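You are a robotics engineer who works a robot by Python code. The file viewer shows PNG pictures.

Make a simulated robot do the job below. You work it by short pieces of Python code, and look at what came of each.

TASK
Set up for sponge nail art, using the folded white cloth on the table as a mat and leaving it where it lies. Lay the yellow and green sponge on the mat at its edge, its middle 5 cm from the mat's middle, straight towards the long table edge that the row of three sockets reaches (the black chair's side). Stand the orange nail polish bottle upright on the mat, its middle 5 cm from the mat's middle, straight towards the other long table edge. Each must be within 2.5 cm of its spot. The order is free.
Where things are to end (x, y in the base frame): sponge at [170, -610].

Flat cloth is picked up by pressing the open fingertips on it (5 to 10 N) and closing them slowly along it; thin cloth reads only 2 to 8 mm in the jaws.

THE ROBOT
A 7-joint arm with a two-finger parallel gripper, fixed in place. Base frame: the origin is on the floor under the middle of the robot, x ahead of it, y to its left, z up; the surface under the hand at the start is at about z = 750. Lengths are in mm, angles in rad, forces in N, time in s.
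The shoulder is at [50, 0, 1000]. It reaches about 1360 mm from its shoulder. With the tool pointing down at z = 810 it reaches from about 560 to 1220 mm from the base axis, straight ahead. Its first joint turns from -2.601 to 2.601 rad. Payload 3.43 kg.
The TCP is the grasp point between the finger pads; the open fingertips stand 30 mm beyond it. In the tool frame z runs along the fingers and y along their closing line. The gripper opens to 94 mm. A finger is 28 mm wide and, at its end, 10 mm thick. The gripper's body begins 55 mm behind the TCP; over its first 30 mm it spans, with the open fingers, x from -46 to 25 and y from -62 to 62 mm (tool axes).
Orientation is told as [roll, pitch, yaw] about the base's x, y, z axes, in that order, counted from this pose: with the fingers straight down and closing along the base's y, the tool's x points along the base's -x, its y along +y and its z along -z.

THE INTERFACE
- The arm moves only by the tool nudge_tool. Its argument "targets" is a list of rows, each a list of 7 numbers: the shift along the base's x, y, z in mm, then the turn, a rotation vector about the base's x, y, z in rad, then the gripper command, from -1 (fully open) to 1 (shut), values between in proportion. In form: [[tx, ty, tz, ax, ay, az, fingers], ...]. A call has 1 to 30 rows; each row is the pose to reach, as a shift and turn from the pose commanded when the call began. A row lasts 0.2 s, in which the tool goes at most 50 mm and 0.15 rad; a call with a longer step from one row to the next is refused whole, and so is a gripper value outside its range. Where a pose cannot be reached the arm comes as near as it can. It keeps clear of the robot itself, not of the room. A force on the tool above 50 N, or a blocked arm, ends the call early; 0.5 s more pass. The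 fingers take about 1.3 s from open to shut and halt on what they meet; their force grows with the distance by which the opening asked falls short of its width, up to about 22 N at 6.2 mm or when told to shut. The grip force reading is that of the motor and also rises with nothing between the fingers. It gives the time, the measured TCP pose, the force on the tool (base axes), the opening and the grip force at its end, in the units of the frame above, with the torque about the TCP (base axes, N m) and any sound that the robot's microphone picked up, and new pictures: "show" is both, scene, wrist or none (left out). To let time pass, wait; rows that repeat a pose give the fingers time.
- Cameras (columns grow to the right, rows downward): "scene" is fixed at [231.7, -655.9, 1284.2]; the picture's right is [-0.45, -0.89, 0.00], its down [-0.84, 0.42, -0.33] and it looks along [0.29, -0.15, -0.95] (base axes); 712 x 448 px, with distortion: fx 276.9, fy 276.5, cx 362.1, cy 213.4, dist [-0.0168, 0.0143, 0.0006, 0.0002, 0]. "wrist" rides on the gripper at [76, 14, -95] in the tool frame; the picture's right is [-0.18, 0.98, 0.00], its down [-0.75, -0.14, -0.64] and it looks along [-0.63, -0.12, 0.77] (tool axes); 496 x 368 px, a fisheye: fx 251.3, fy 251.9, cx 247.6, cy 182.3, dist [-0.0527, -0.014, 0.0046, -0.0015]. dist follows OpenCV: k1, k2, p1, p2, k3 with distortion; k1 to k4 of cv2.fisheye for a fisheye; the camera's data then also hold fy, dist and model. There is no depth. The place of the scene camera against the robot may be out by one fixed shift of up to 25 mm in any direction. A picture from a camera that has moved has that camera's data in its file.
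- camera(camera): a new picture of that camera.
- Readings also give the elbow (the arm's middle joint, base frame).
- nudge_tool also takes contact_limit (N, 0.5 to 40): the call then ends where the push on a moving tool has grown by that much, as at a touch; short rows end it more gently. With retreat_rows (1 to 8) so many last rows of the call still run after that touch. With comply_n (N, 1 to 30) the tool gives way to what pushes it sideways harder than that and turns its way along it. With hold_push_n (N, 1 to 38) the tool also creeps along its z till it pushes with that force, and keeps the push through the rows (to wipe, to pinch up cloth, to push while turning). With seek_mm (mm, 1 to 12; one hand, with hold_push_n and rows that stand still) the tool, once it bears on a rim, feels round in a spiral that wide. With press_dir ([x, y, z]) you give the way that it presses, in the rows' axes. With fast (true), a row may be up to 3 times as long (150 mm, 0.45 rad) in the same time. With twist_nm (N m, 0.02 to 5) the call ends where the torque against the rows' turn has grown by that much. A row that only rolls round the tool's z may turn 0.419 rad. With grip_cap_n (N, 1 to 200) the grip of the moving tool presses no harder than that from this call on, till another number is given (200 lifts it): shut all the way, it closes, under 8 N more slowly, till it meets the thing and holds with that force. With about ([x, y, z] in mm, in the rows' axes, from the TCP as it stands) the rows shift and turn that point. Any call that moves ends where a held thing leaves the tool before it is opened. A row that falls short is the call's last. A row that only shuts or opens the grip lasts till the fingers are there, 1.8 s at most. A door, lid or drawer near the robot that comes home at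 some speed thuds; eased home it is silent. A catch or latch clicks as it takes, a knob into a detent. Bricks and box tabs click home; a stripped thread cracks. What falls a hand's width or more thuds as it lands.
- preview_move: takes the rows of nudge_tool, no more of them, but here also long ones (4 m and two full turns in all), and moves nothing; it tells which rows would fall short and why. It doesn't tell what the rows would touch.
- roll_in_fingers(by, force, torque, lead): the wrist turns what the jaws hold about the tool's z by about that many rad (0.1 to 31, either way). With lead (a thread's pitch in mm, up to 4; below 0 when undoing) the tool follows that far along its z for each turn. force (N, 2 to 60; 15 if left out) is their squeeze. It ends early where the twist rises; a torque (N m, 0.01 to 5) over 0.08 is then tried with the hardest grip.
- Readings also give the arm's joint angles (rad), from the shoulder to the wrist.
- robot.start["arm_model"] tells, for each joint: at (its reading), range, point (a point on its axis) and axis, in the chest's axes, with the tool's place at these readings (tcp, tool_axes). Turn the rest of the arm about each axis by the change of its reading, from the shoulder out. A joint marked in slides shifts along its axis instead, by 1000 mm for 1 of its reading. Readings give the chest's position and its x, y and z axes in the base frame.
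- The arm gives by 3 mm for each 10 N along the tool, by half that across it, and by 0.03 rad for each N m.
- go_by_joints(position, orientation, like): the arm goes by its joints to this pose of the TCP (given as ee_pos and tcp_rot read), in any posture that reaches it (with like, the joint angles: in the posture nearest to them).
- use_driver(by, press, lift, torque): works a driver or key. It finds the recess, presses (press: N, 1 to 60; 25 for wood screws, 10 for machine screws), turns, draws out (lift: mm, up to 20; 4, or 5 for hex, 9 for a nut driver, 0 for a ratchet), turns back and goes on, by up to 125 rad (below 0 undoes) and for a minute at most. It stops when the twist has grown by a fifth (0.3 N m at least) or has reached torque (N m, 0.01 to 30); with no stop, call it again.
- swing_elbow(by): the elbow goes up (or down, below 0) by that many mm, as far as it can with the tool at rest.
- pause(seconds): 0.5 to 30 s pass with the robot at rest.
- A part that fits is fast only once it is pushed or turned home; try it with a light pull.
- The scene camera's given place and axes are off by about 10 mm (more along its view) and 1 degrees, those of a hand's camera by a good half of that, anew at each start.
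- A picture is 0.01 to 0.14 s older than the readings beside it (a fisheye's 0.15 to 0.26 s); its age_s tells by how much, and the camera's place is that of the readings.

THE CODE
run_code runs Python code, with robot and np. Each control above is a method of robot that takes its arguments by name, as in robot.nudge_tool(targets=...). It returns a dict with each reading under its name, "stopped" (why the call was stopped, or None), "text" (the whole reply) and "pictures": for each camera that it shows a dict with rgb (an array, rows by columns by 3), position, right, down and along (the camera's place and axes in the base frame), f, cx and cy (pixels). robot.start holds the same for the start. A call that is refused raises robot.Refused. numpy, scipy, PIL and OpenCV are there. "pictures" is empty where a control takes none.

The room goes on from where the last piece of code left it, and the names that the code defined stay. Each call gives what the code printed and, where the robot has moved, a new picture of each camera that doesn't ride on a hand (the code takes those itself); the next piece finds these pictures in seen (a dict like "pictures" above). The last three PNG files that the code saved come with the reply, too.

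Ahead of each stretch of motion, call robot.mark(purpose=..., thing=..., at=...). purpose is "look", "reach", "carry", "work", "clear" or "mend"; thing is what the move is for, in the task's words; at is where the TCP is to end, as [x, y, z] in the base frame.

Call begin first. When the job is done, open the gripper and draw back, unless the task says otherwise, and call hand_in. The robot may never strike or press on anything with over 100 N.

Request:
begin()

```text
The code runs in /workdir/runs/start0.
time_s: 0.0
ee_pos: [448.8, -570.0, 1054.0]
tcp_rot: [0.001, -0.001, -0.001]
wrist_force: [0.7, 0.2, -0.1]
torque: [0.02, -0.05, 0.0]
finger_gap: 94.0
grasp_force: 0.1
joint angles: [0.96, 1.92, 0.12, 0.12, 0.002, -1.92, -0.958]
elbow: [395.1, -493.3, 1223.4]
chest position: [-0.0, -0.9, 999.7]
chest axes: [[1.0, -0.0004, 0.0], [0.0004, 1.0, 0.0], [0.0, 0.0, 1.0]]
at 0 s; pictures: scene
```

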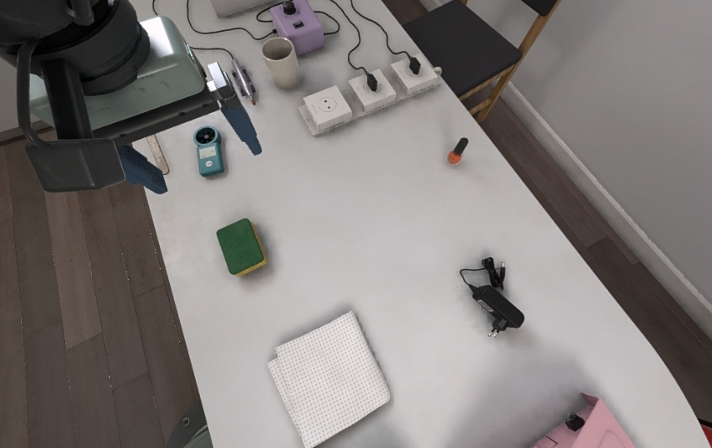

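```python
import cv2
from PIL import Image
print(robot.start.keys())
print(robot.start['arm_model'])
s=robot.camera(camera='scene'); w=robot.camera(camera='wrist')
print(s['text']); print(w['text'])
S=s['pictures']['scene']; W=w['pictures']['wrist']
for k,v in S.items():
    if k!='rgb': print(k,v)
for k,v in W.items():
    if k!='rgb': print(k,v)
Image.fromarray(S['rgb']).resize((712*2,448*2),Image.LANCZOS).save('s.png')
Image.fromarray(W['rgb']).resize((496*2,368*2),Image.LANCZOS).save('w.png')
```

```text
dict_keys(['stopped', 'text', 'time_s', 'ee_pos', 'tcp_rot', 'wrist_force', 'torque', 'finger_gap', 'grasp_force', 'joint angles', 'elbow', 'chest position', 'chest axes', 'pictures', 'arm_model'])
{'at': [0.96045, 1.92056, 0.1206, 0.1206, 0.00087, -1.91934, -0.95836], 'range': [[-2.56563, 2.56563], [0.66323, 2.40855], [0.0, 0.33161], [0.0, 0.33161], [-2.86234, 2.86234], [-2.00713, 2.00713], [-3.00197, 3.00197]], 'point': [[50.0, 0.0, -130.0], [50.0, 0.0, 0.0], [319.5, -385.4, 171.6], [395.2, -493.6, 219.8], [395.2, -493.6, 219.8], [449.1, -570.6, 254.0], [449.2, -570.6, 189.0]], 'axis': [[0.0, 0.0, -1.0], [-0.8194, -0.5732, 0.0], [0.5384, -0.7698, 0.3427], [0.5384, -0.7698, 0.3427], [0.5384, -0.7698, 0.3427], [-0.8193, -0.5734, -0.0008], [0.0015, -0.0006, -1.0]], 'slides': [False, False, True, True, False, False, False], 'tcp': [449.4, -570.7, 54.0], 'tool_axes': [[-1.0, 0.0017, -0.0015], [0.0017, 1.0, -0.0006], [0.0015, -0.0006, -1.0]]}
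taken
taken
position [ 231.7 -655.9 1284.2]
right [-0.4485 -0.8938  0.    ]
down [-0.845   0.424  -0.3259]
along [ 0.2913 -0.1462 -0.9454]
f 276.9
cx 362.1
cy 213.4
fy 276.5
dist [-0.0168  0.0143  0.0006  0.0002  0.    ]
model radial
age_s 0.075
position [ 371.9 -555.4 1148.1]
right [ 1.870e-01  9.824e-01 -9.000e-04]
down [ 0.7528 -0.1427  0.6425]
along [ 0.631  -0.1209 -0.7663]
f 251.3
cx 247.6
cy 182.3
fy 251.9
dist [-0.0527 -0.014   0.0046 -0.0015]
model fisheye
age_s 0.242
at 0 s; pictures: s.png, w.png
```

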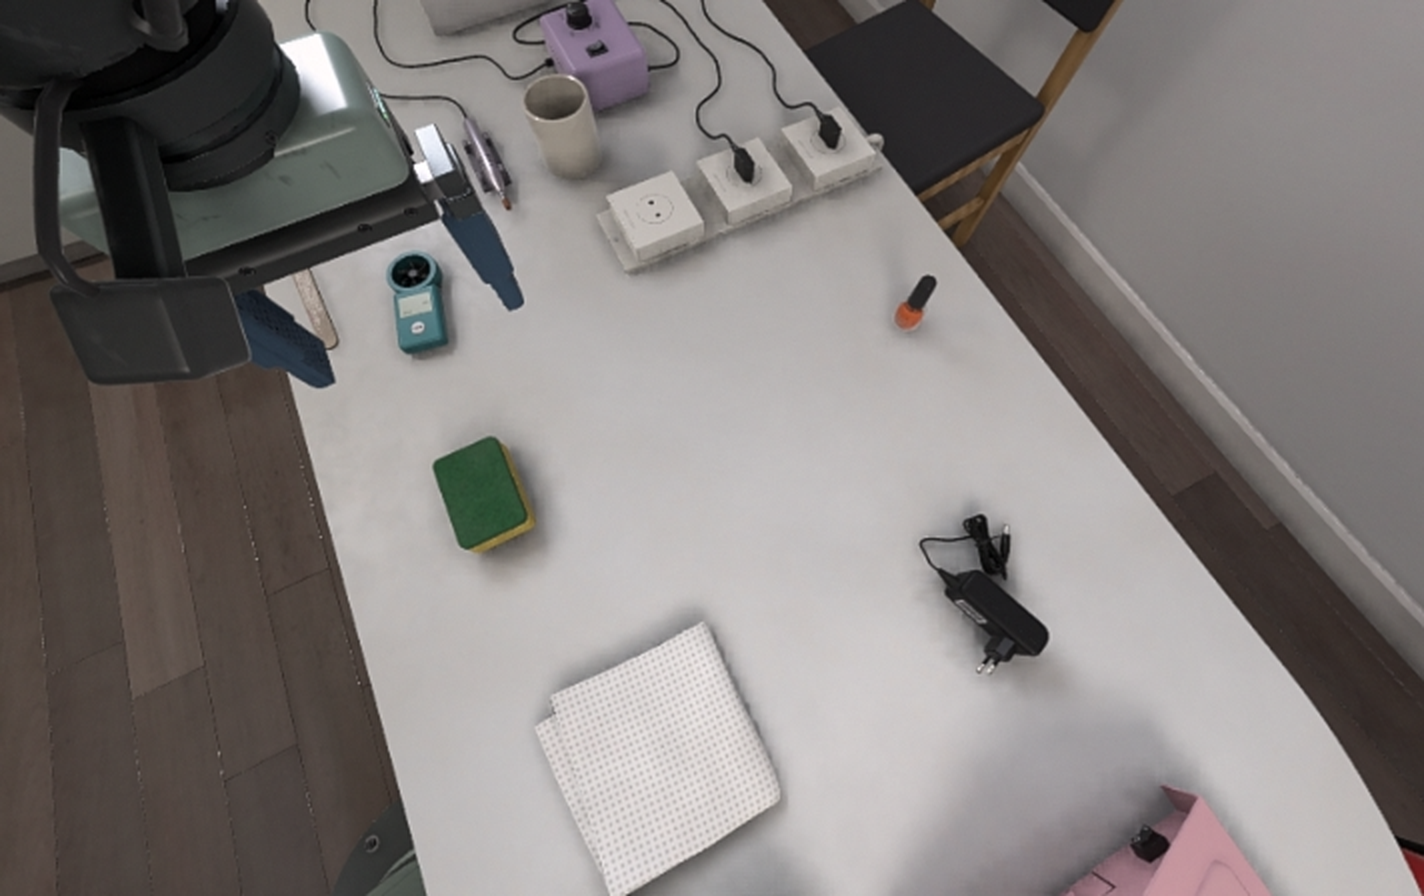

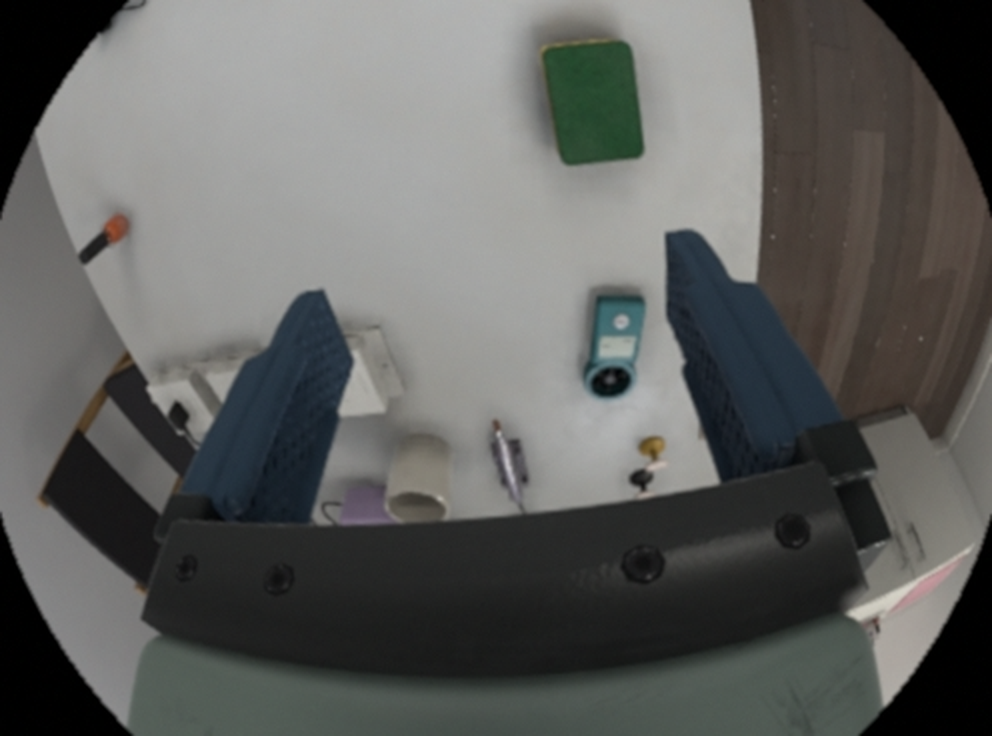

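```python
def K(c): return np.array([[c['f'],0,c['cx']],[0,c['fy'],c['cy']],[0,0,1.]])
def Rm(c): return np.array([c['right'],c['down'],c['along']]).T
def ray(c,uv):
    p=np.array(uv,float).reshape(1,1,2)
    if c['model']=='fisheye': n=cv2.fisheye.undistortPoints(p,K(c),np.array(c['dist'],float)).ravel()
    else: n=cv2.undistortPoints(p,K(c),np.array(c['dist'],float)).ravel()
    d=Rm(c)@np.array([n[0],n[1],1]); return d/np.linalg.norm(d)
def onz(c,uv,z):
    d=ray(c,uv); o=np.array(c['position'],float); return o+d*(z-o[2])/d[2]
def proj(c,P):
    q=(np.array(P,float).reshape(-1,3)-np.array(c['position']))@Rm(c)
    if c['model']=='fisheye': uv,_=cv2.fisheye.projectPoints(q.reshape(-1,1,3),np.zeros(3),np.zeros(3),K(c),np.array(c['dist'],float))
    else: uv,_=cv2.projectPoints(q.reshape(-1,1,3),np.zeros(3),np.zeros(3),K(c),np.array(c['dist'],float))
    return uv.reshape(-1,2)
def tri(obs):
    A=np.zeros((3,3));b=np.zeros(3)
    for c,uv in obs:
        d=ray(c,uv);M=np.eye(3)-np.outer(d,d);A+=M;b+=M@np.array(c['position'])
    P=np.linalg.solve(A,b)
    return P,[float(np.linalg.norm(np.cross(P-np.array(c['position']),ray(c,uv)))) for c,uv in obs]
def crop(c,box,sc,name,grid=10):
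    x0,y0,x1,y1=box
    im=cv2.resize(c['rgb'][y0:y1,x0:x1],None,fx=sc,fy=sc,interpolation=cv2.INTER_CUBIC)
    im=np.ascontiguousarray(im)
    for x in range((x0//grid+1)*grid,x1,grid):
        X=int((x-x0+.5)*sc); cv2.line(im,(X,0),(X,8),(255,0,0),1); cv2.putText(im,str(x),(X-12,20),0,0.35,(255,0,0),1)
    for y in range((y0//grid+1)*grid,y1,grid):
        Y=int((y-y0+.5)*sc); cv2.line(im,(0,Y),(8,Y),(255,0,0),1); cv2.putText(im,str(y),(10,Y+4),0,0.35,(255,0,0),1)
    Image.fromarray(im).save(name)
np.set_printoptions(precision=1,suppress=True)
S0,W0=S,W
crop(S,(200,200,290,290),10,'a.png')
crop(S,(430,120,490,180),14,'b.png')
crop(S,(255,295,405,448),6,'c.png')
for n,uv in dict(c1=(352,311),c2=(389.5,399),c3=(307,449),c4=(267.5,362.5),c5=(276,347),eL1=(146,190),eL2=(212,446),eR1=(385,3),eR2=(460,100),eR3=(645,340)).items(): print(n,onz(S,uv,750))
```

```text
c1 [ 236.3 -637.6  750. ]
c2 [  83.9 -632.7  750. ]
c3 [  82.8 -483.6  750. ]
c4 [ 225.9 -470.2  750. ]
c5 [ 242.2 -492.1  750. ]
eL1 [ 648.2 -353.8  750. ]
eL2 [ 154.4 -351.   750. ]
eR1 [  923.5 -1074.4   750. ]
eR2 [  548.  -1076.2   750. ]
eR3 [  -37.4 -1077.6   750. ]
at 0 s; pictures: a.png, b.png, c.png
```

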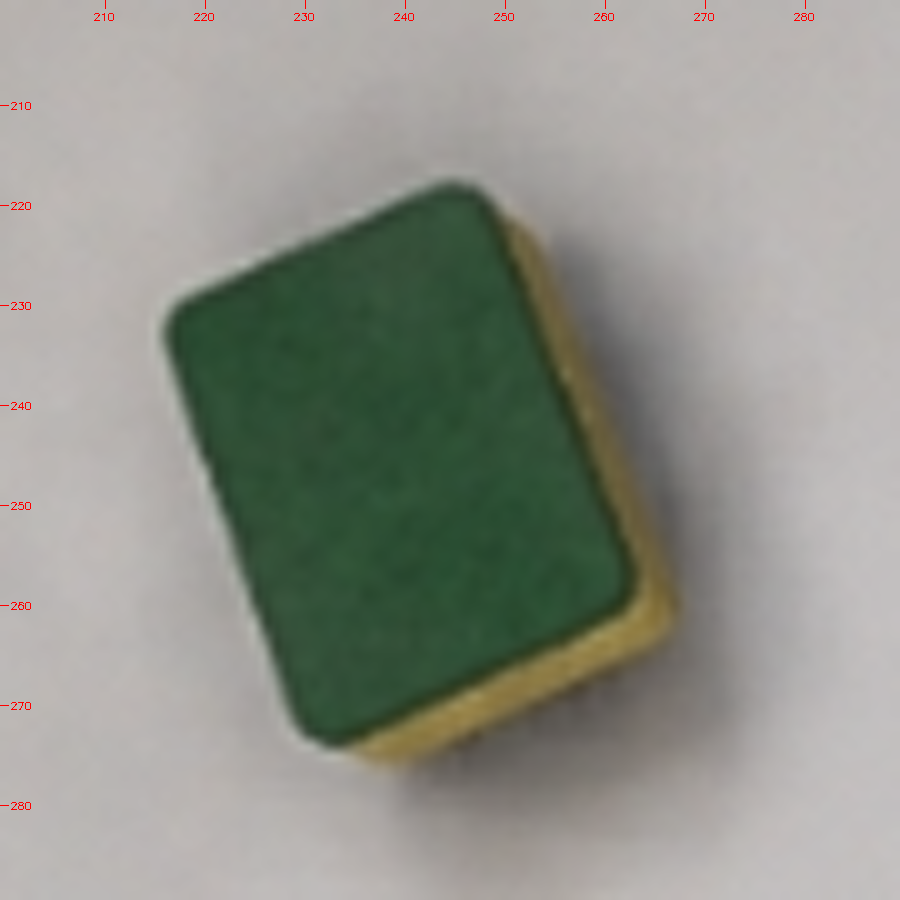

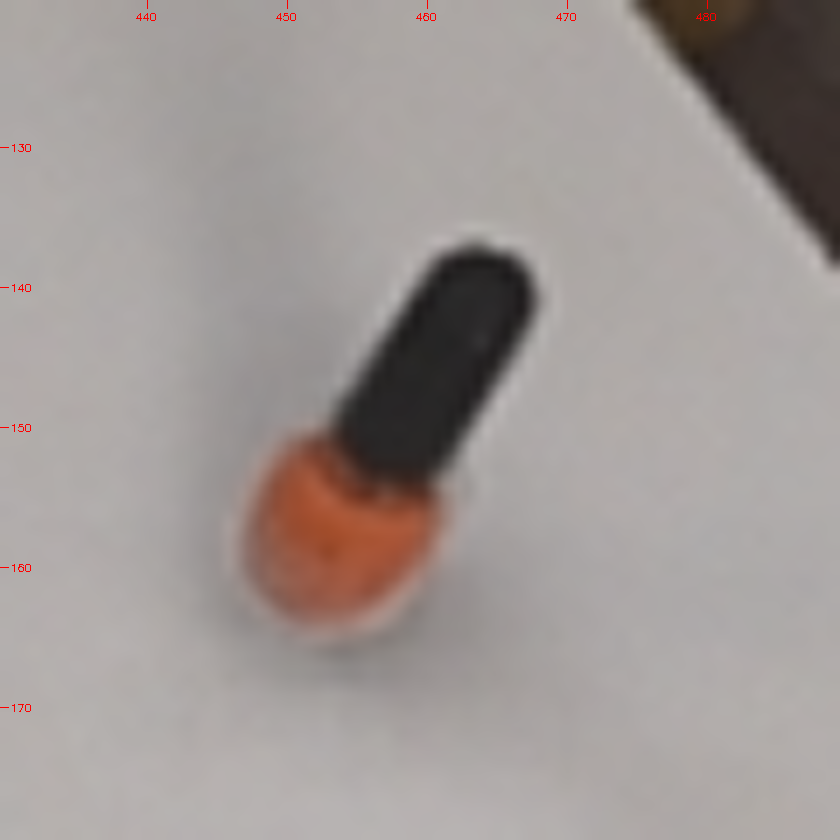

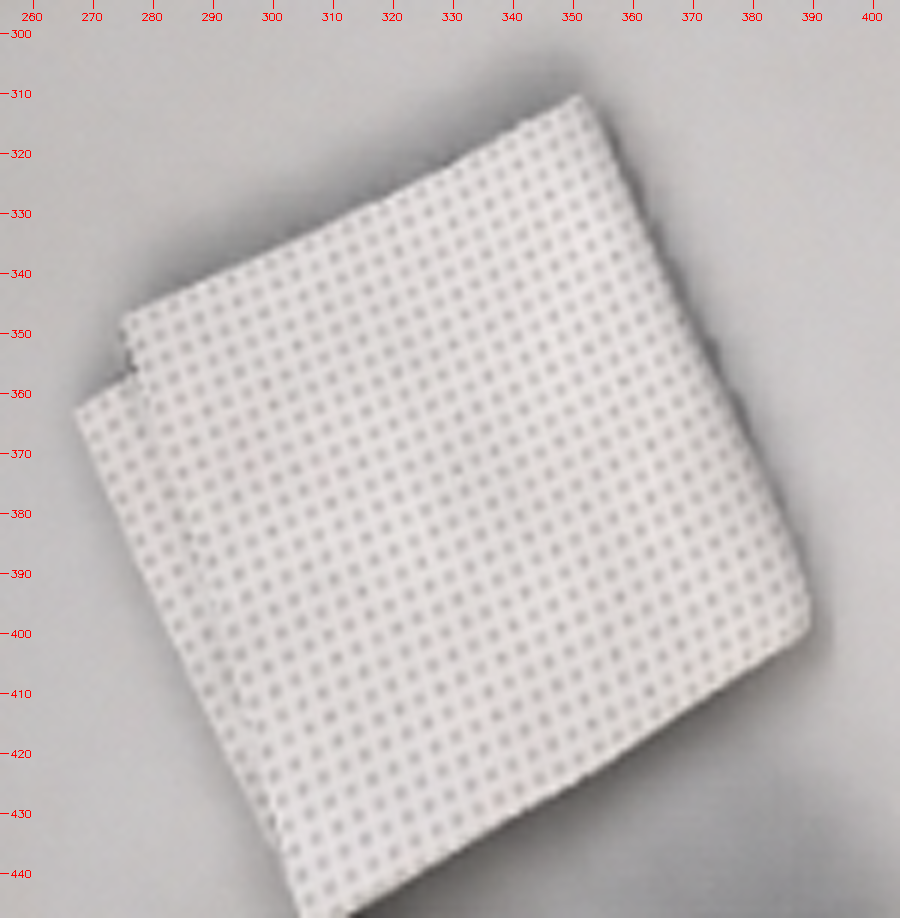

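```python
crop(W,(255,5,340,95),10,'a.png')
crop(W,(25,95,85,145),14,'b.png')
crop(S,(110,60,280,210),6,'c.png')
print(proj(S,[[448.8,-570-47,1024],[448.8,-570+47,1024],[448.8,-570-57,1024],[448.8,-570+57,1024]]))
print(proj(W,[[448.8,-570-47,1024],[448.8,-570+47,1024],[448.8,-570-57,1024],[448.8,-570+57,1024]]))
```

```text
[[242.  138.9]
 [156.7 173.4]
 [250.7 135.4]
 [147.1 177.2]]
[[173.8 161.3]
 [326.6 137. ]
 [160.  164. ]
 [342.3 135.1]]
at 0 s; pictures: a.png, b.png, c.png
```

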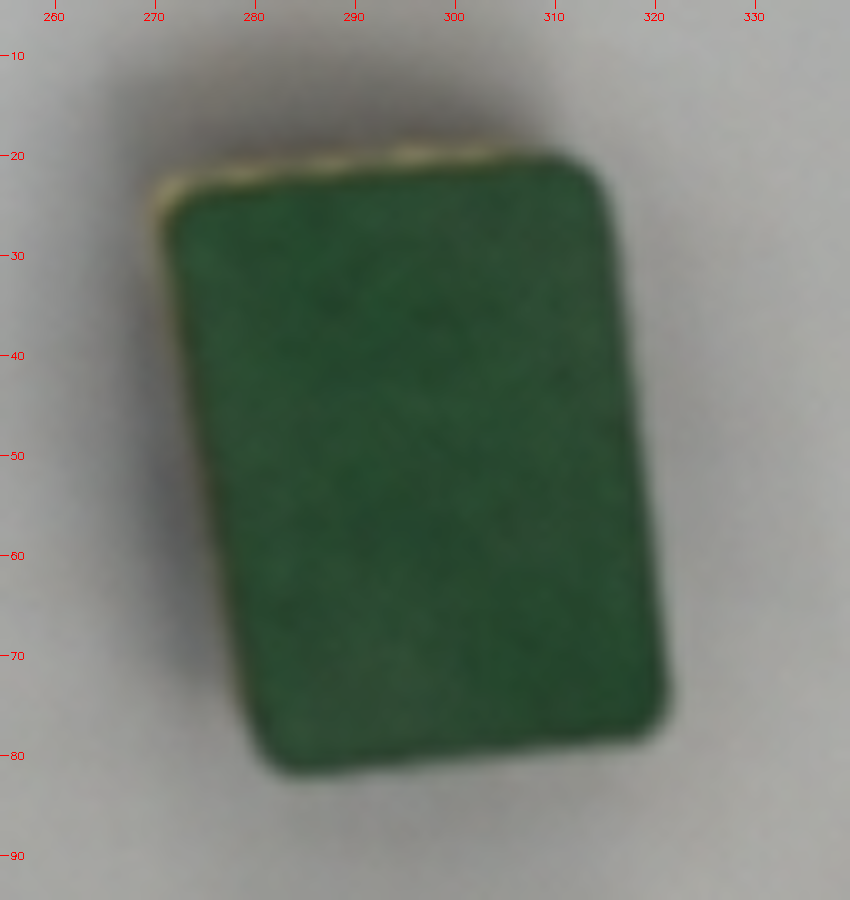

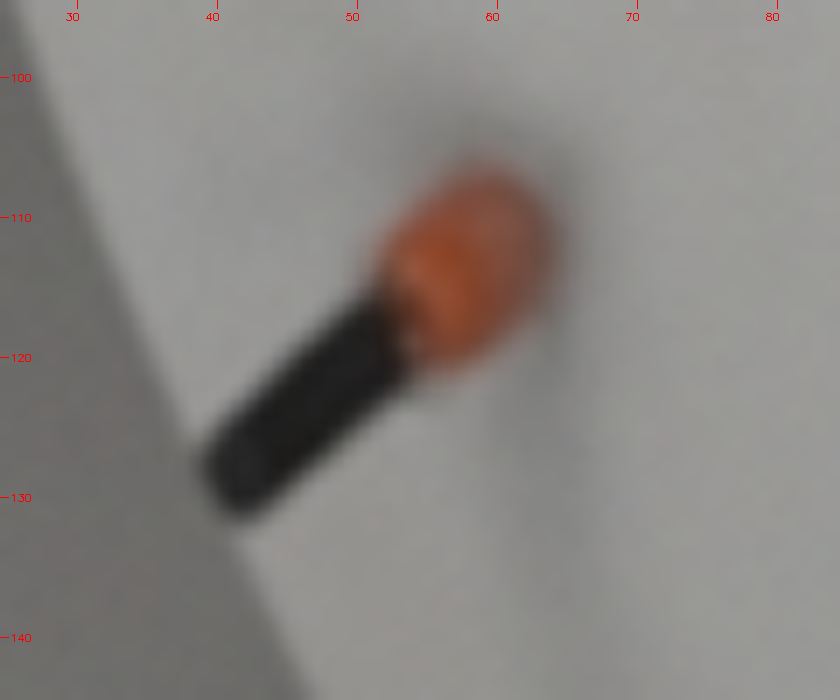

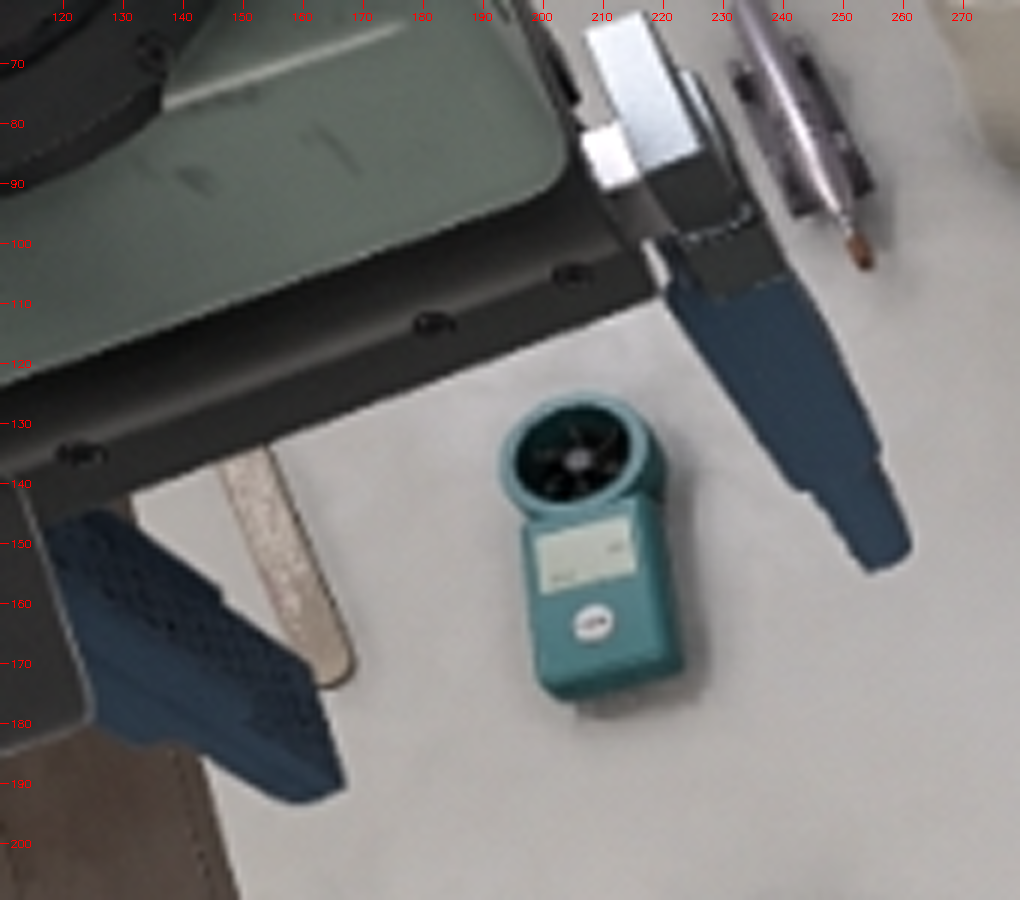

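```python
pairs={
 'sp_x-y-':((264.3,259.3),(270.5,23.8)),
 'sp_x-y+':((230.5,276),(314.7,19.3)),
 'sp_x+y+':((214.8,230.5),(322.3,78)),
 'sp_x+y-':((247.3,216),(280.3,82.7)),
 'captop':((463.7,140.7),(41.5,128.3)),
 'body':((454,157),(57.7,114)),
 'fan':((206,135.7),(305.3,189.3)),
 'btn':((208.3,163),(310.3,160.3)),
 'drill':((253,101.5),(248,212)),
}
for n,(a,b) in pairs.items():
    print(n,*tri([(S,a),(W,b)]))
for n in list(pairs)[:4]:
    print(n,onz(S,pairs[n][0],780),onz(W,pairs[n][1],780))
print(onz(S,(452.5,159.5),750),onz(W,(60,112),750))
print(proj(S,[[438.8,-570-47,1024],[438.8,-570-57,1024],[438.8,-570+47,1024],[458.8,-570+47,1024]]))
print(proj(W,[[438.8,-570-47,1024],[458.8,-570-47,1024],[438.8,-570+47,1024],[458.8,-570+47,1024]]))
crop(W,(120,100,400,270),4,'a.png')
```

```text
sp_x-y- [ 399.  -525.3  743.3] [0.4501192066611083, 0.45011920666124233]
sp_x-y+ [ 397.9 -454.2  741.8] [1.4490155459214002, 1.449015545921471]
sp_x+y+ [ 511.  -446.7  720.1] [0.49996730960073554, 0.49996730960092794]
sp_x+y- [ 505.4 -523.8  734. ] [1.3835607389283486, 1.3835607389283149]
captop [ 425.7 -976.7  819.3] [5.046139301390537, 5.046139301390577]
body [ 426.6 -978.7  755. ] [5.3842926909386035, 5.384292690938663]
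fan [ 752.9 -497.3  728. ] [7.2933997149810805, 7.2933997149813035]
btn [ 691.5 -477.7  708.2] [5.579764378311767, 5.5797643783119915]
drill [ 766.6 -632.   759.7] [7.542474573581596, 7.542474573581784]
sp_x-y- [ 387.8 -534.5  780. ] [ 396.3 -527.7  780. ]
sp_x-y+ [ 386.7 -469.7  780. ] [ 394.9 -462.5  780. ]
sp_x+y+ [ 481.6 -469.3  780. ] [ 491.3 -461.5  780. ]
sp_x+y- [ 481.5 -534.   780. ] [ 491.4 -528.1  780. ]
[ 419.4 -971.9  750. ] [ 430.6 -978.6  750. ]
[[245.  145.9]
 [253.7 142.3]
 [158.9 181. ]
 [154.6 165.8]]
[[168.3 148.1]
 [179.2 173.7]
 [326.2 122. ]
 [326.8 151.1]]
at 0 s; pictures: a.png
```

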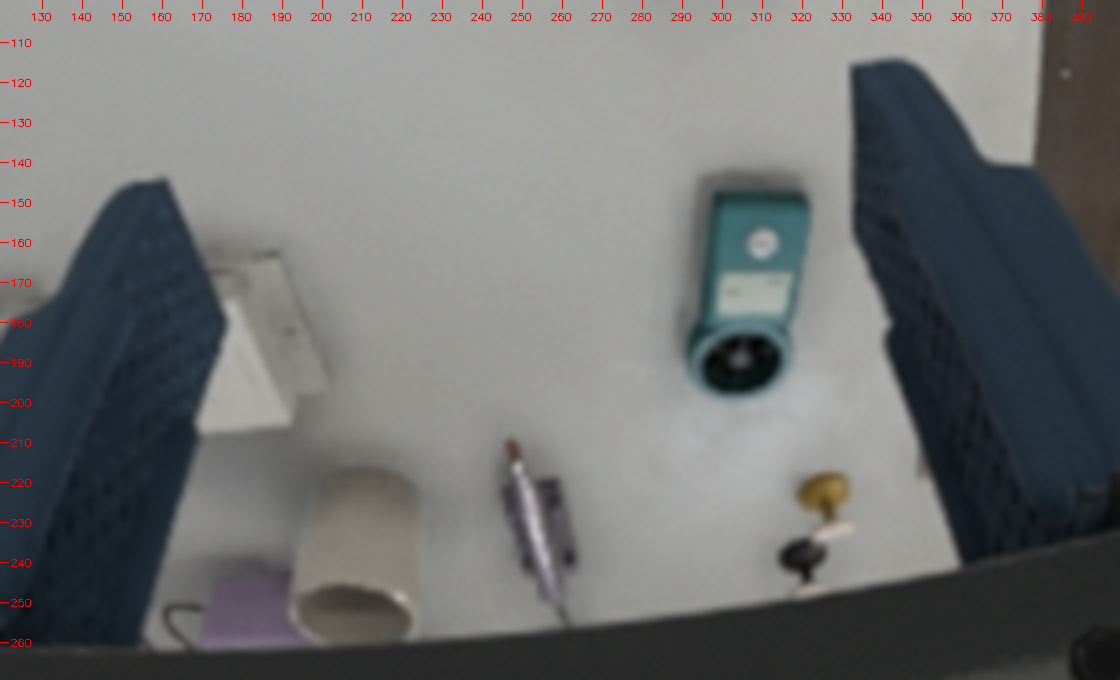

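```python
from scipy.spatial.transform import Rotation as Rot
cmd=np.array([448.8,-570.0,1054.0]); cyaw=0.0
def path_rows(pts,g,yaw=0.0,step=35,g0=None,n=None):
    # smooth Bezier through control points (absolute), eased at both ends
    P=np.array([cmd]+[np.array(p,float) for p in pts])
    from math import comb
    m=len(P)-1; t=np.linspace(0,1,400)[:,None]
    C=sum(comb(m,i)*t**i*(1-t)**(m-i)*P[i] for i in range(m+1))
    s=np.r_[0,np.cumsum(np.linalg.norm(np.diff(C,axis=0),axis=1))]
    if n is None: n=int(min(30,max(2,np.ceil(1.5*s[-1]/step),np.ceil(1.5*abs(yaw)/0.13))))
    rows=[]
    for i in range(1,n+1):
        u=i/n; e=3*u*u-2*u**3
        p=np.array([np.interp(e*s[-1],s,C[:,k]) for k in range(3)])-cmd
        gg=g if g0 is None else g0+(g-g0)*e
        rows.append([*map(float,p),0,0,float(yaw*e),float(gg)])
    return rows
def run(rows,**kw):
    global cmd,cyaw
    r=robot.nudge_tool(targets=rows,**kw)
    if r['stopped']: cmd=np.array(r['ee_pos'],float)
    else: cmd=cmd+np.array(rows[-1][:3]); cyaw+=rows[-1][5]
    print(r['text']); return r
print(robot.preview_move(targets=[[*(np.array(p)-cmd),0,0,0,-1] for p in [(441,-497,790),(170,-610,800),(428,-977,820),(170,-510,880),(170,-510,820)]])['text'])
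robot.mark(purpose='reach',thing='yellow and green sponge',at=[441,-497,788])
r1=run(path_rows([(441,-497,960),(441,-497,865)],-1))
W1=robot.camera(camera='wrist')['pictures']['wrist']; S1=robot.camera(camera='scene')['pictures']['scene']
Image.fromarray(W1['rgb']).resize((496*2,368*2),Image.LANCZOS).save('w.png')
```

```text
every row is in reach
time_s: 2.3
ee_pos: [442.0, -497.9, 864.8]
tcp_rot: [0.001, -0.001, -0.001]
wrist_force: [0.0, 1.2, -0.1]
torque: [0.06, 0.03, 0.0]
finger_gap: 94.0
grasp_force: 0.0
joint angles: [0.904, 1.672, 0.068, 0.068, 0.0, -1.67, -0.902]
elbow: [379.8, -420.1, 1054.8]
joints allow a turn about the tool's z of: [3.84, -2.094]
chest position: [-0.0, -0.9, 999.7]
chest axes: [[1.0, 0.0, 0.0], [0.0, 1.0, 0.0], [0.0, 0.0, 1.0]]
at 2 s; pictures: scene, w.png
```

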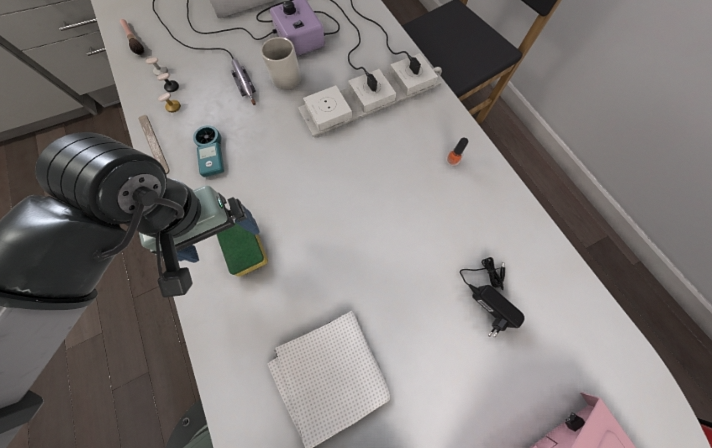

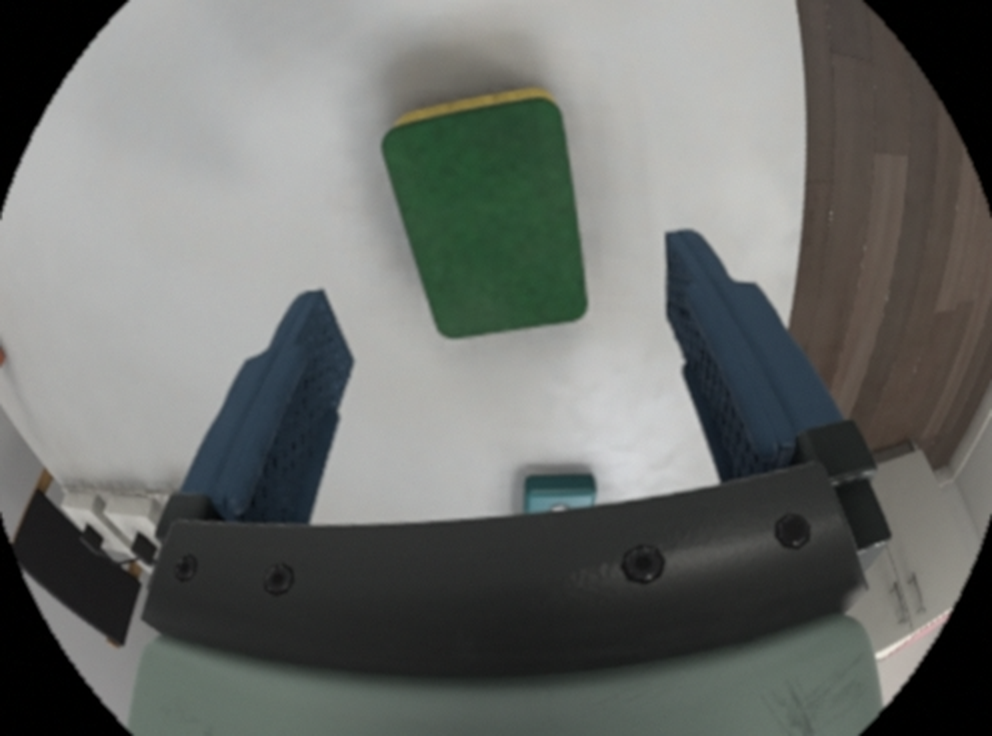

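```python
from scipy.optimize import least_squares
def green_contour(c,box):
    x0,y0,x1,y1=box; sc=6
    im=cv2.resize(c['rgb'][y0:y1,x0:x1].astype(np.float32),None,fx=sc,fy=sc,interpolation=cv2.INTER_CUBIC)
    im=cv2.GaussianBlur(im,(0,0),3)
    m=((im[...,1]-im[...,0]>8)&(im[...,0]<105)).astype(np.uint8)
    cs,_=cv2.findContours(m,cv2.RETR_EXTERNAL,cv2.CHAIN_APPROX_NONE)
    c_=max(cs,key=cv2.contourArea).reshape(-1,2).astype(float)
    c_=c_[np.linspace(0,len(c_)-1,60).astype(int)]
    return (c_+.5)/sc-.5+[x0,y0]
cS=green_contour(S0,(200,200,290,290)); cW0=green_contour(W0,(255,5,340,95)); cW1=green_contour(W1,(175,30,310,185))
def rays(c,uv):
    p=np.array(uv,float).reshape(-1,1,2)
    if c['model']=='fisheye': n=cv2.fisheye.undistortPoints(p,K(c),np.array(c['dist'],float)).reshape(-1,2)
    else: n=cv2.undistortPoints(p,K(c),np.array(c['dist'],float)).reshape(-1,2)
    d=np.c_[n,np.ones(len(n))]@Rm(c).T; return d/np.linalg.norm(d,axis=1)[:,None]
def onzs(c,uv,z):
    d=rays(c,uv);o=np.array(c['position'],float); return o+d*((z-o[2])/d[:,2])[:,None]
for z in (770,780,790):
  for c,ct in ((S0,cS),(W0,cW0),(W1,cW1)):
    print(z,np.round(np.hstack(cv2.minAreaRect(onzs(c,ct,z)[:,:2].astype(np.float32))),1))
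def adj(c,d):
    R=Rm(c); R2=R@Rot.from_rotvec(d[3:]).as_matrix(); e=dict(c)
    e['position']=np.array(c['position'])+R@d[:3]; e['right'],e['down'],e['along']=R2.T; return e
crop(S1,(150,180,280,300),7,'a.png')
crop(S0,(100,90,280,200),6,'b.png')
```

```text
770 [ 438.4 -498.4   95.5   65.5    0.1]
770 [ 446.  -493.8  100.    68.6    0.1]
770 [ 449.4 -501.2  103.4   70.5    0.1]
780 [ 434.4 -501.5   93.6   64.3    0.1]
780 [ 444.  -495.5   97.4   66.8    0.1]
780 [ 444.9 -500.3   97.9   66.8    0.1]
790 [ 430.3 -504.6   91.8   63.     0.1]
790 [ 442.1 -497.1   94.7   65.     0.1]
790 [ 440.4 -499.4   92.4   63.     0.1]
at 2 s; pictures: a.png, b.png
```

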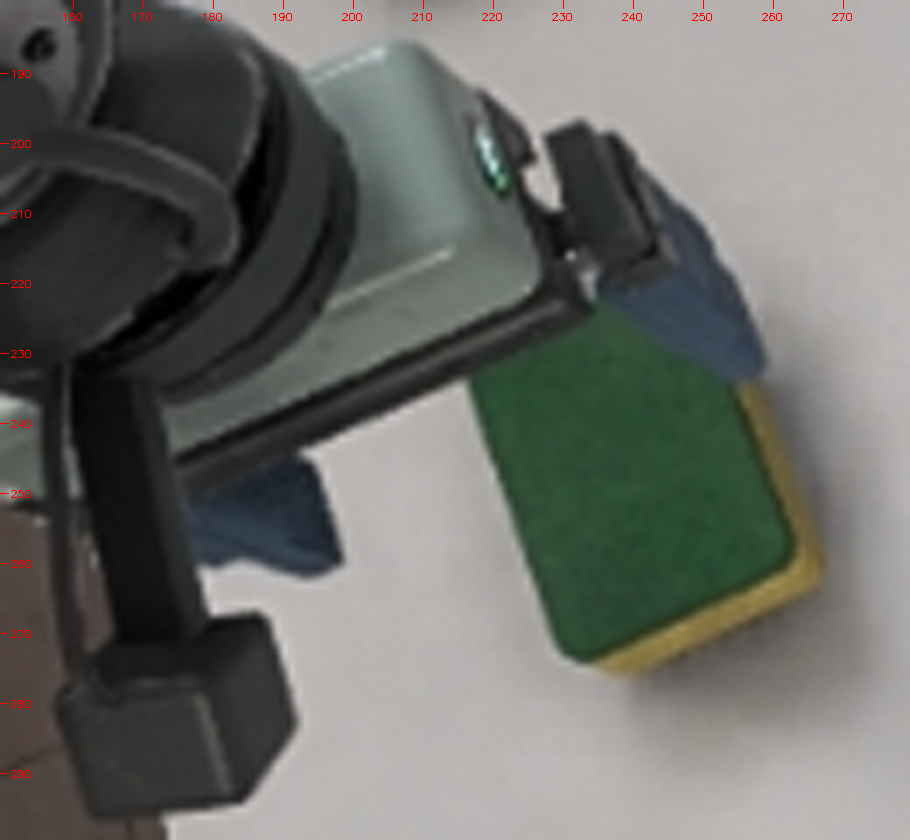

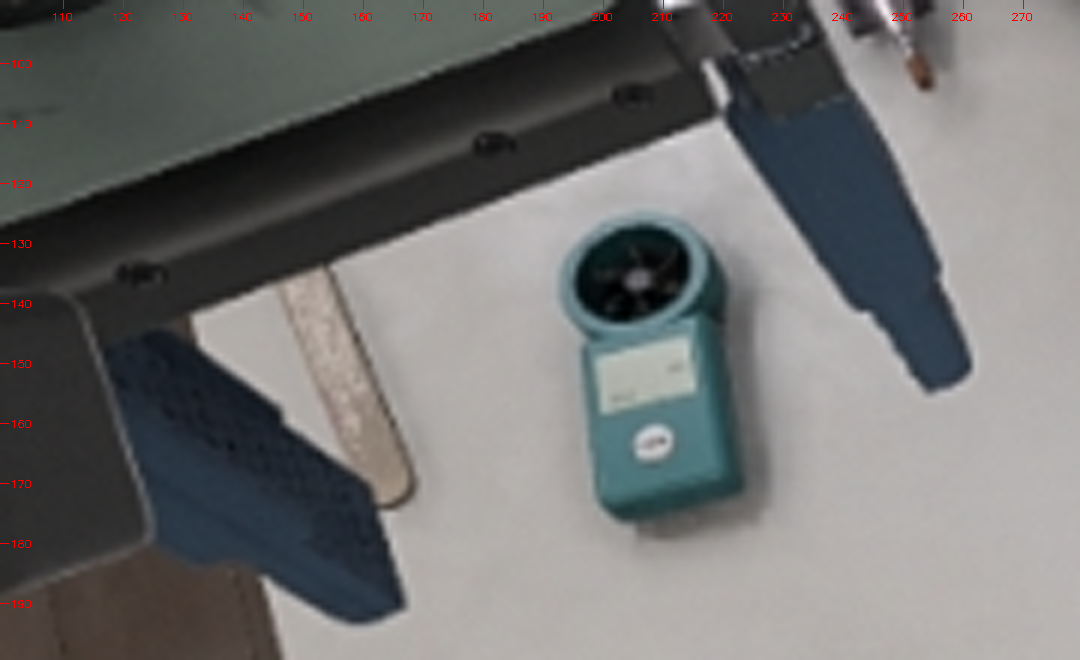

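```python
T0=np.array([448.8,-570,1054.]);T1=np.array(r1['ee_pos'])
def sd_rr(P,cx,cy,L,Wd,a,r):
    q=(P[:,:2]-[cx,cy])@np.array([[np.cos(a),-np.sin(a)],[np.sin(a),np.cos(a)]])
    d=np.abs(q)-[L/2-r,Wd/2-r]
    return np.linalg.norm(np.maximum(d,0),axis=1)+np.minimum(d.max(1),0)-r
pts_obs={
 'captop':[('S',S0,(463.7,140.7)),('W',W0,(41.5,128.3))],
 'body':[('S',S0,(454,157)),('W',W0,(57.7,114))],
 'fan':[('S',S0,(206,135.7)),('W',W0,(305,189))],
 'btn':[('S',S0,(208.3,163)),('W',W0,(310.2,160.1))],
 'drill':[('S',S0,(253,101.5)),('W',W0,(248,212))]}
def bundle(extra=None):
    names=list(pts_obs)
    def res(x):
        dS,dW=x[:6],x[6:12]; sp=x[12:19]; hw,ty,tz=x[19:22]; D={'S':dS,'W':dW}
        r=[dS/[9,9,12,.012,.012,.012],dW/[4,4,7,.008,.008,.008],[(hw-14)/1.5,(ty-47)/1,(tz-30)/1,(sp[2]-782)/6]]
        for k,c,ct in (('S',S0,cS),('W',W0,cW0),('W',W1,cW1)):
            a=adj(c,D[k]); P=onzs(a,ct,sp[2]); dist=np.linalg.norm(P.mean(0)-a['position'])
            r.append(sd_rr(P,sp[0],sp[1],*sp[3:])/(dist/c['f'])/2.0)
        f=lambda T,sx,sy:T+[sx*hw,sy*ty,-tz]
        r.append((proj(adj(W0,dW),[f(T0,-1,-1),f(T0,1,-1),f(T0,-1,1),f(T0,1,1)])-[(161.5,144.3),(176.5,180),(332.3,115.7),(333.3,158.5)]).ravel()/1.0)
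        r.append((proj(adj(S0,dS),[f(T0,-1,-1),f(T0,-1,1),f(T0,1,1)])-[(254,155),(167.2,190.5),(161,170.5)]).ravel()/1.0)
        r.append((proj(adj(S0,dS),[f(T1,-1,1),f(T1,1,1)])-[(198.7,259.8),(194.5,246)]).ravel()/1.0)
        for i,n in enumerate(names):
            P=x[22+3*i:25+3*i]
            for k,c,uv in pts_obs[n]: r.append((proj(adj(c,D[k]),P)[0]-uv)/0.7)
        return np.concatenate(r)
    x0=np.r_[np.zeros(12),444,-499,781,97,66,0,8,14,47,30,np.concatenate([tri([(c,uv) for k,c,uv in pts_obs[n]])[0] for n in names])]
    o=least_squares(res,x0,x_scale='jac'); x=o.x
    sd=np.sqrt(np.diag(np.linalg.inv(o.jac.T@o.jac)))
    with np.printoptions(precision=3):
        print('cost',o.cost,'\ndS',x[:6],'\ndW',x[6:12],'\nsp',x[12:19],sd[12:19],'\nfing',x[19:22])
    for i,n in enumerate(names): print(n,x[22+3*i:25+3*i],sd[22+3*i:25+3*i])
    return x
X=bundle(); dS,dW=X[:6],X[6:12]
Sa=adj(S0,dS)
for n,uv in dict(c1=(352,310),c2=(390,400),c3=(305.5,450.5),c4=(266.5,362.5),c5=(274.5,347.5)).items(): print(n,onz(Sa,uv,758))
for n,uv in dict(eL1=(146,190),eL2=(212,446),eR1=(385,3),eR2=(460,100),eR3=(645,340)).items(): print(n,onz(Sa,uv,750))
for z in (745,750,755): print(z,onz(Sa,(254,270.7),z),onz(Sa,(261.3,243),z),onz(adj(W1,dW),(235,48.5),z))
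```

```text
cost 7.388315385144796 
dS [-10.833  -4.662  -3.591   0.01    0.013  -0.003] 
dW [ 1.529 -1.472  8.223  0.001 -0.011 -0.009] 
sp [ 445.232 -501.124  779.975   93.592   63.993    0.004    8.288] [1.256 0.481 2.267 1.07  0.738 0.01  1.555] 
fing [13.482 47.655 29.8  ]
captop [ 432.2 -977.7  823.4] [3.2 7.3 6.9]
body [ 432.6 -979.1  760.9] [3.4 7.8 8.4]
fan [ 733.1 -506.2  753. ] [19.   4.2 20.6]
btn [ 650.  -495.1  767.8] [13.5  4.1 17.7]
drill [ 767.8 -634.1  763.9] [13.8  2.7 13.2]
c1 [ 247.3 -638.9  758. ]
c2 [  92.9 -633.2  758. ]
c3 [  93.6 -483.1  758. ]
c4 [ 236.5 -471.2  758. ]
c5 [ 252.3 -491.7  758. ]
eL1 [ 659.3 -354.   750. ]
eL2 [ 164.3 -351.6  750. ]
eR1 [  951.3 -1087.2   750. ]
eR2 [  564.8 -1087.5   750. ]
eR3 [  -34.  -1086.7   750. ]
745 [ 397.4 -500.6  745. ] [ 443.2 -532.   745. ] [ 399.2 -501.7  745. ]
750 [ 396. -502.  750.] [ 441.3 -533.1  750. ] [ 398.5 -501.3  750. ]
755 [ 394.5 -503.3  755. ] [ 439.4 -534.1  755. ] [ 397.8 -500.8  755. ]
at 2 s; pictures: none, as the robot has not moved
```

```python
robot.mark(purpose='reach',thing='yellow and green sponge',at=[445,-501,787])
r=run(path_rows([(444.5,-500.5,830),(444.5,-500.5,787)],-1,step=24))
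if not r['stopped']:
    r=run([[0,0,0,0,0,0,1]],grip_cap_n=8)
W2=robot.camera(camera='wrist')['pictures']['wrist']
Image.fromarray(W2['rgb']).resize((496*2,368*2),Image.LANCZOS).save('w.png')
```

```text
time_s: 3.7
ee_pos: [445.2, -502.1, 785.7]
tcp_rot: [0.001, -0.001, -0.001]
wrist_force: [0.1, -0.7, -0.1]
torque: [-0.01, 0.03, 0.02]
finger_gap: 94.0
grasp_force: 0.1
joint angles: [0.904, 1.548, 0.07, 0.07, 0.0, -1.548, -0.902]
elbow: [382.1, -423.3, 989.0]
joints allow a turn about the tool's z of: [3.84, -2.094]
chest position: [-0.0, -0.9, 999.7]
chest axes: [[1.0, 0.0, 0.0], [0.0, 1.0, 0.0], [0.0, 0.0, 1.0]]
time_s: 7.6
ee_pos: [444.7, -501.6, 784.6]
tcp_rot: [0.001, -0.001, -0.001]
wrist_force: [-0.8, 0.2, 0.0]
mean force: [-0.08, 0.07, 0.28]
torque: [0.0, 0.0, 0.02]
finger_gap: 56.1
grasp_force: 4.7
joint angles: [0.904, 1.55, 0.07, 0.07, 0.0, -1.548, -0.902]
elbow: [382.1, -423.3, 989.0]
joints allow a turn about the tool's z of: [3.84, -2.094]
chest position: [-0.0, -0.9, 999.7]
chest axes: [[1.0, 0.0, 0.0], [0.0, 1.0, 0.0], [0.0, 0.0, 1.0]]
at 8 s; pictures: scene, w.png
```

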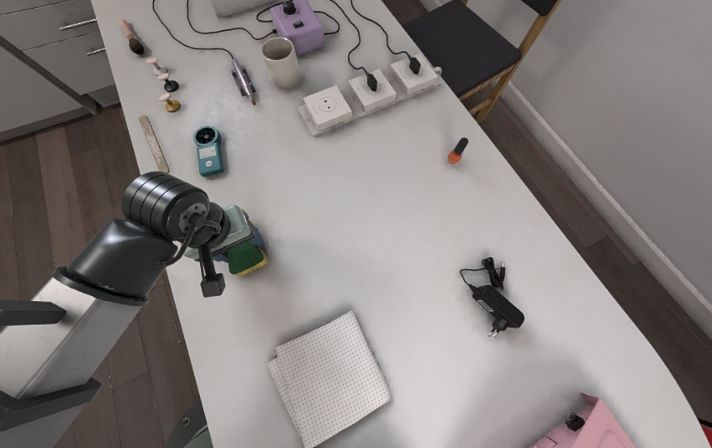

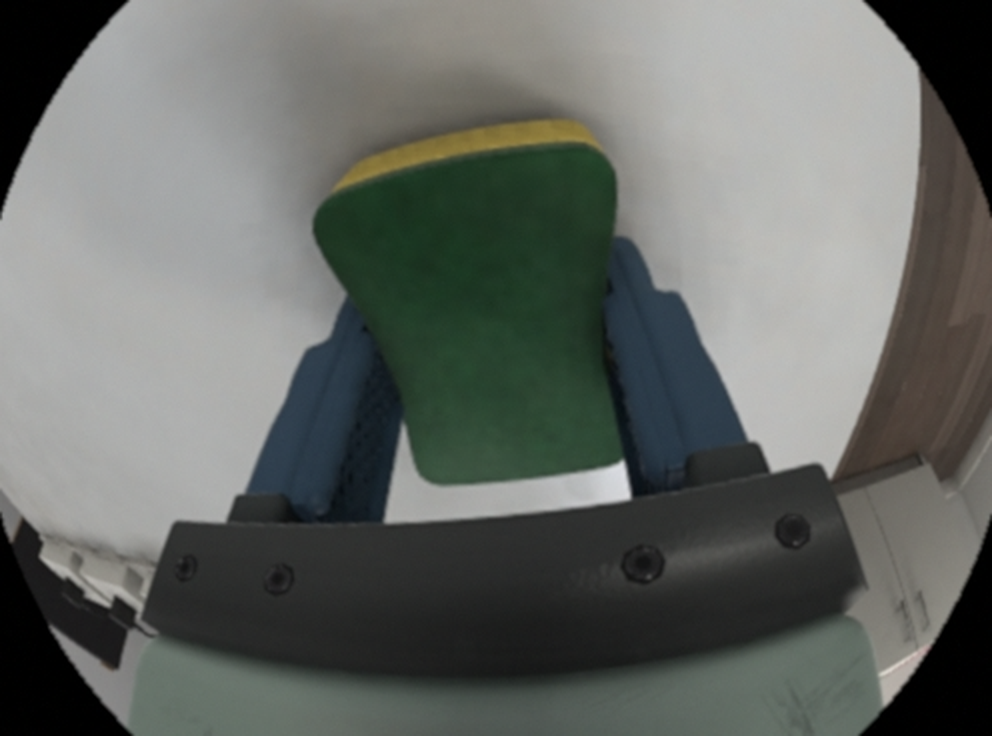

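```python
for z in (750,850,950): print(onz(Sa,(583,393),z),onz(Sa,(535,446),z))
robot.mark(purpose='carry',thing='yellow and green sponge',at=[170,-608,795])
r3=run(path_rows([(444,-501,900),(230,-590,880),(170,-608,865),(170,-608,828)],1,step=42),grip_cap_n=5)
W3=robot.camera(camera='wrist')['pictures']['wrist']
Image.fromarray(W3['rgb']).resize((496*2,368*2),Image.LANCZOS).save('w.png')
```

```text
[ -47.7 -930.2  750. ] [ -68.8 -810.3  750. ]
[   5.6 -877.8  850. ] [ -11.6 -780.1  850. ]
[  58.9 -825.4  950. ] [  45.6 -750.   950. ]
time_s: 10.7
ee_pos: [170.3, -608.6, 827.8]
tcp_rot: [0.001, -0.001, -0.001]
wrist_force: [-0.2, 0.1, -1.1]
torque: [0.02, 0.03, -0.01]
finger_gap: 55.2
grasp_force: 5.2
joint angles: [1.377, 1.616, 0.061, 0.061, 0.002, -1.616, -1.375]
elbow: [149.0, -513.4, 1025.0]
joints allow a turn about the tool's z of: [4.363, -1.571]
chest position: [-0.0, -0.9, 999.7]
chest axes: [[1.0, 0.0, 0.0], [0.0, 1.0, 0.0], [0.0, 0.0, 1.0]]
at 11 s; pictures: scene, w.png
```

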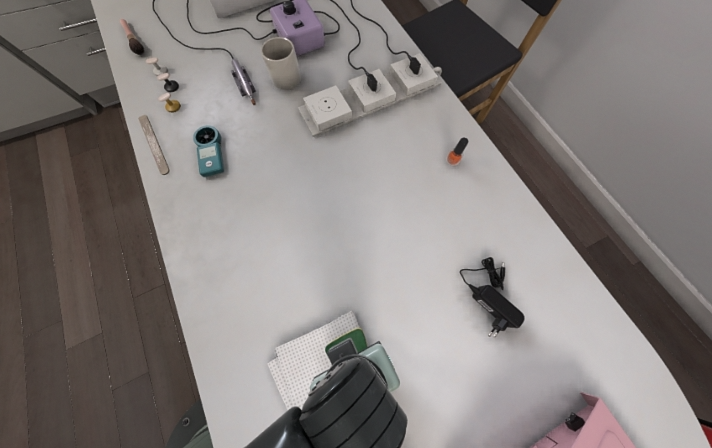

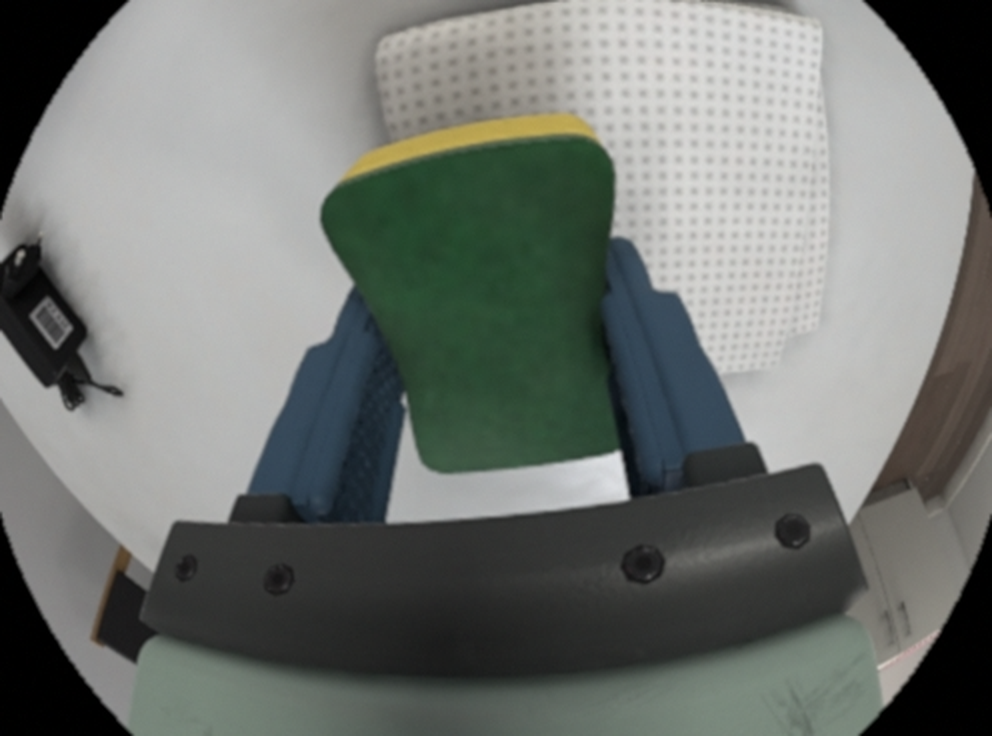

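```python
W3a=adj(W3,dW)
for n,(a,b) in dict(c2=((390,400),(188,19)),c3=((305.5,450.5),(411,9)),c4=((266.5,362.5),(409.5,165)),c5=((274.5,347.5),(388.5,183.5))).items():
    print(n,*tri([(Sa,a),(W3a,b)]),onz(W3a,b,758),onz(W3a,b,765))
c3=green_contour(W3,(150,50,330,250))
for z in (812,816,820,824): print(z,np.round(np.hstack(cv2.minAreaRect(onzs(W3a,c3,z)[:,:2].astype(np.float32))),1))
crop(W3,(290,0,440,200),5,'a.png')
```

```text
c2 [  92.9 -633.   757.5] [0.18329549066742745, 0.18329549066735848] [  93.1 -632.8  758. ] [  93.3 -631.1  765. ]
c3 [  94.  -484.   762.9] [1.0220780637959888, 1.0220780637960913] [  93.  -479.7  758. ] [  93.2 -484.8  765. ]
c4 [ 236.2 -469.3  754.6] [0.8067385726880021, 0.8067385726879371] [ 233.1 -471.1  758. ] [ 227.1 -476.6  765. ]
c5 [ 252.3 -491.5  757.6] [0.04893355638577448, 0.04893355638575474] [ 251.9 -491.7  758. ] [ 245.  -496.3  765. ]
812 [ 181.6 -629.1  133.9  118.    87.9]
816 [ 178.4 -627.7  128.8  113.5   87.9]
820 [ 175.2 -626.4  123.6  109.    87.9]
824 [ 172.  -625.1  118.5  104.4   87.9]
at 11 s; pictures: a.png
```

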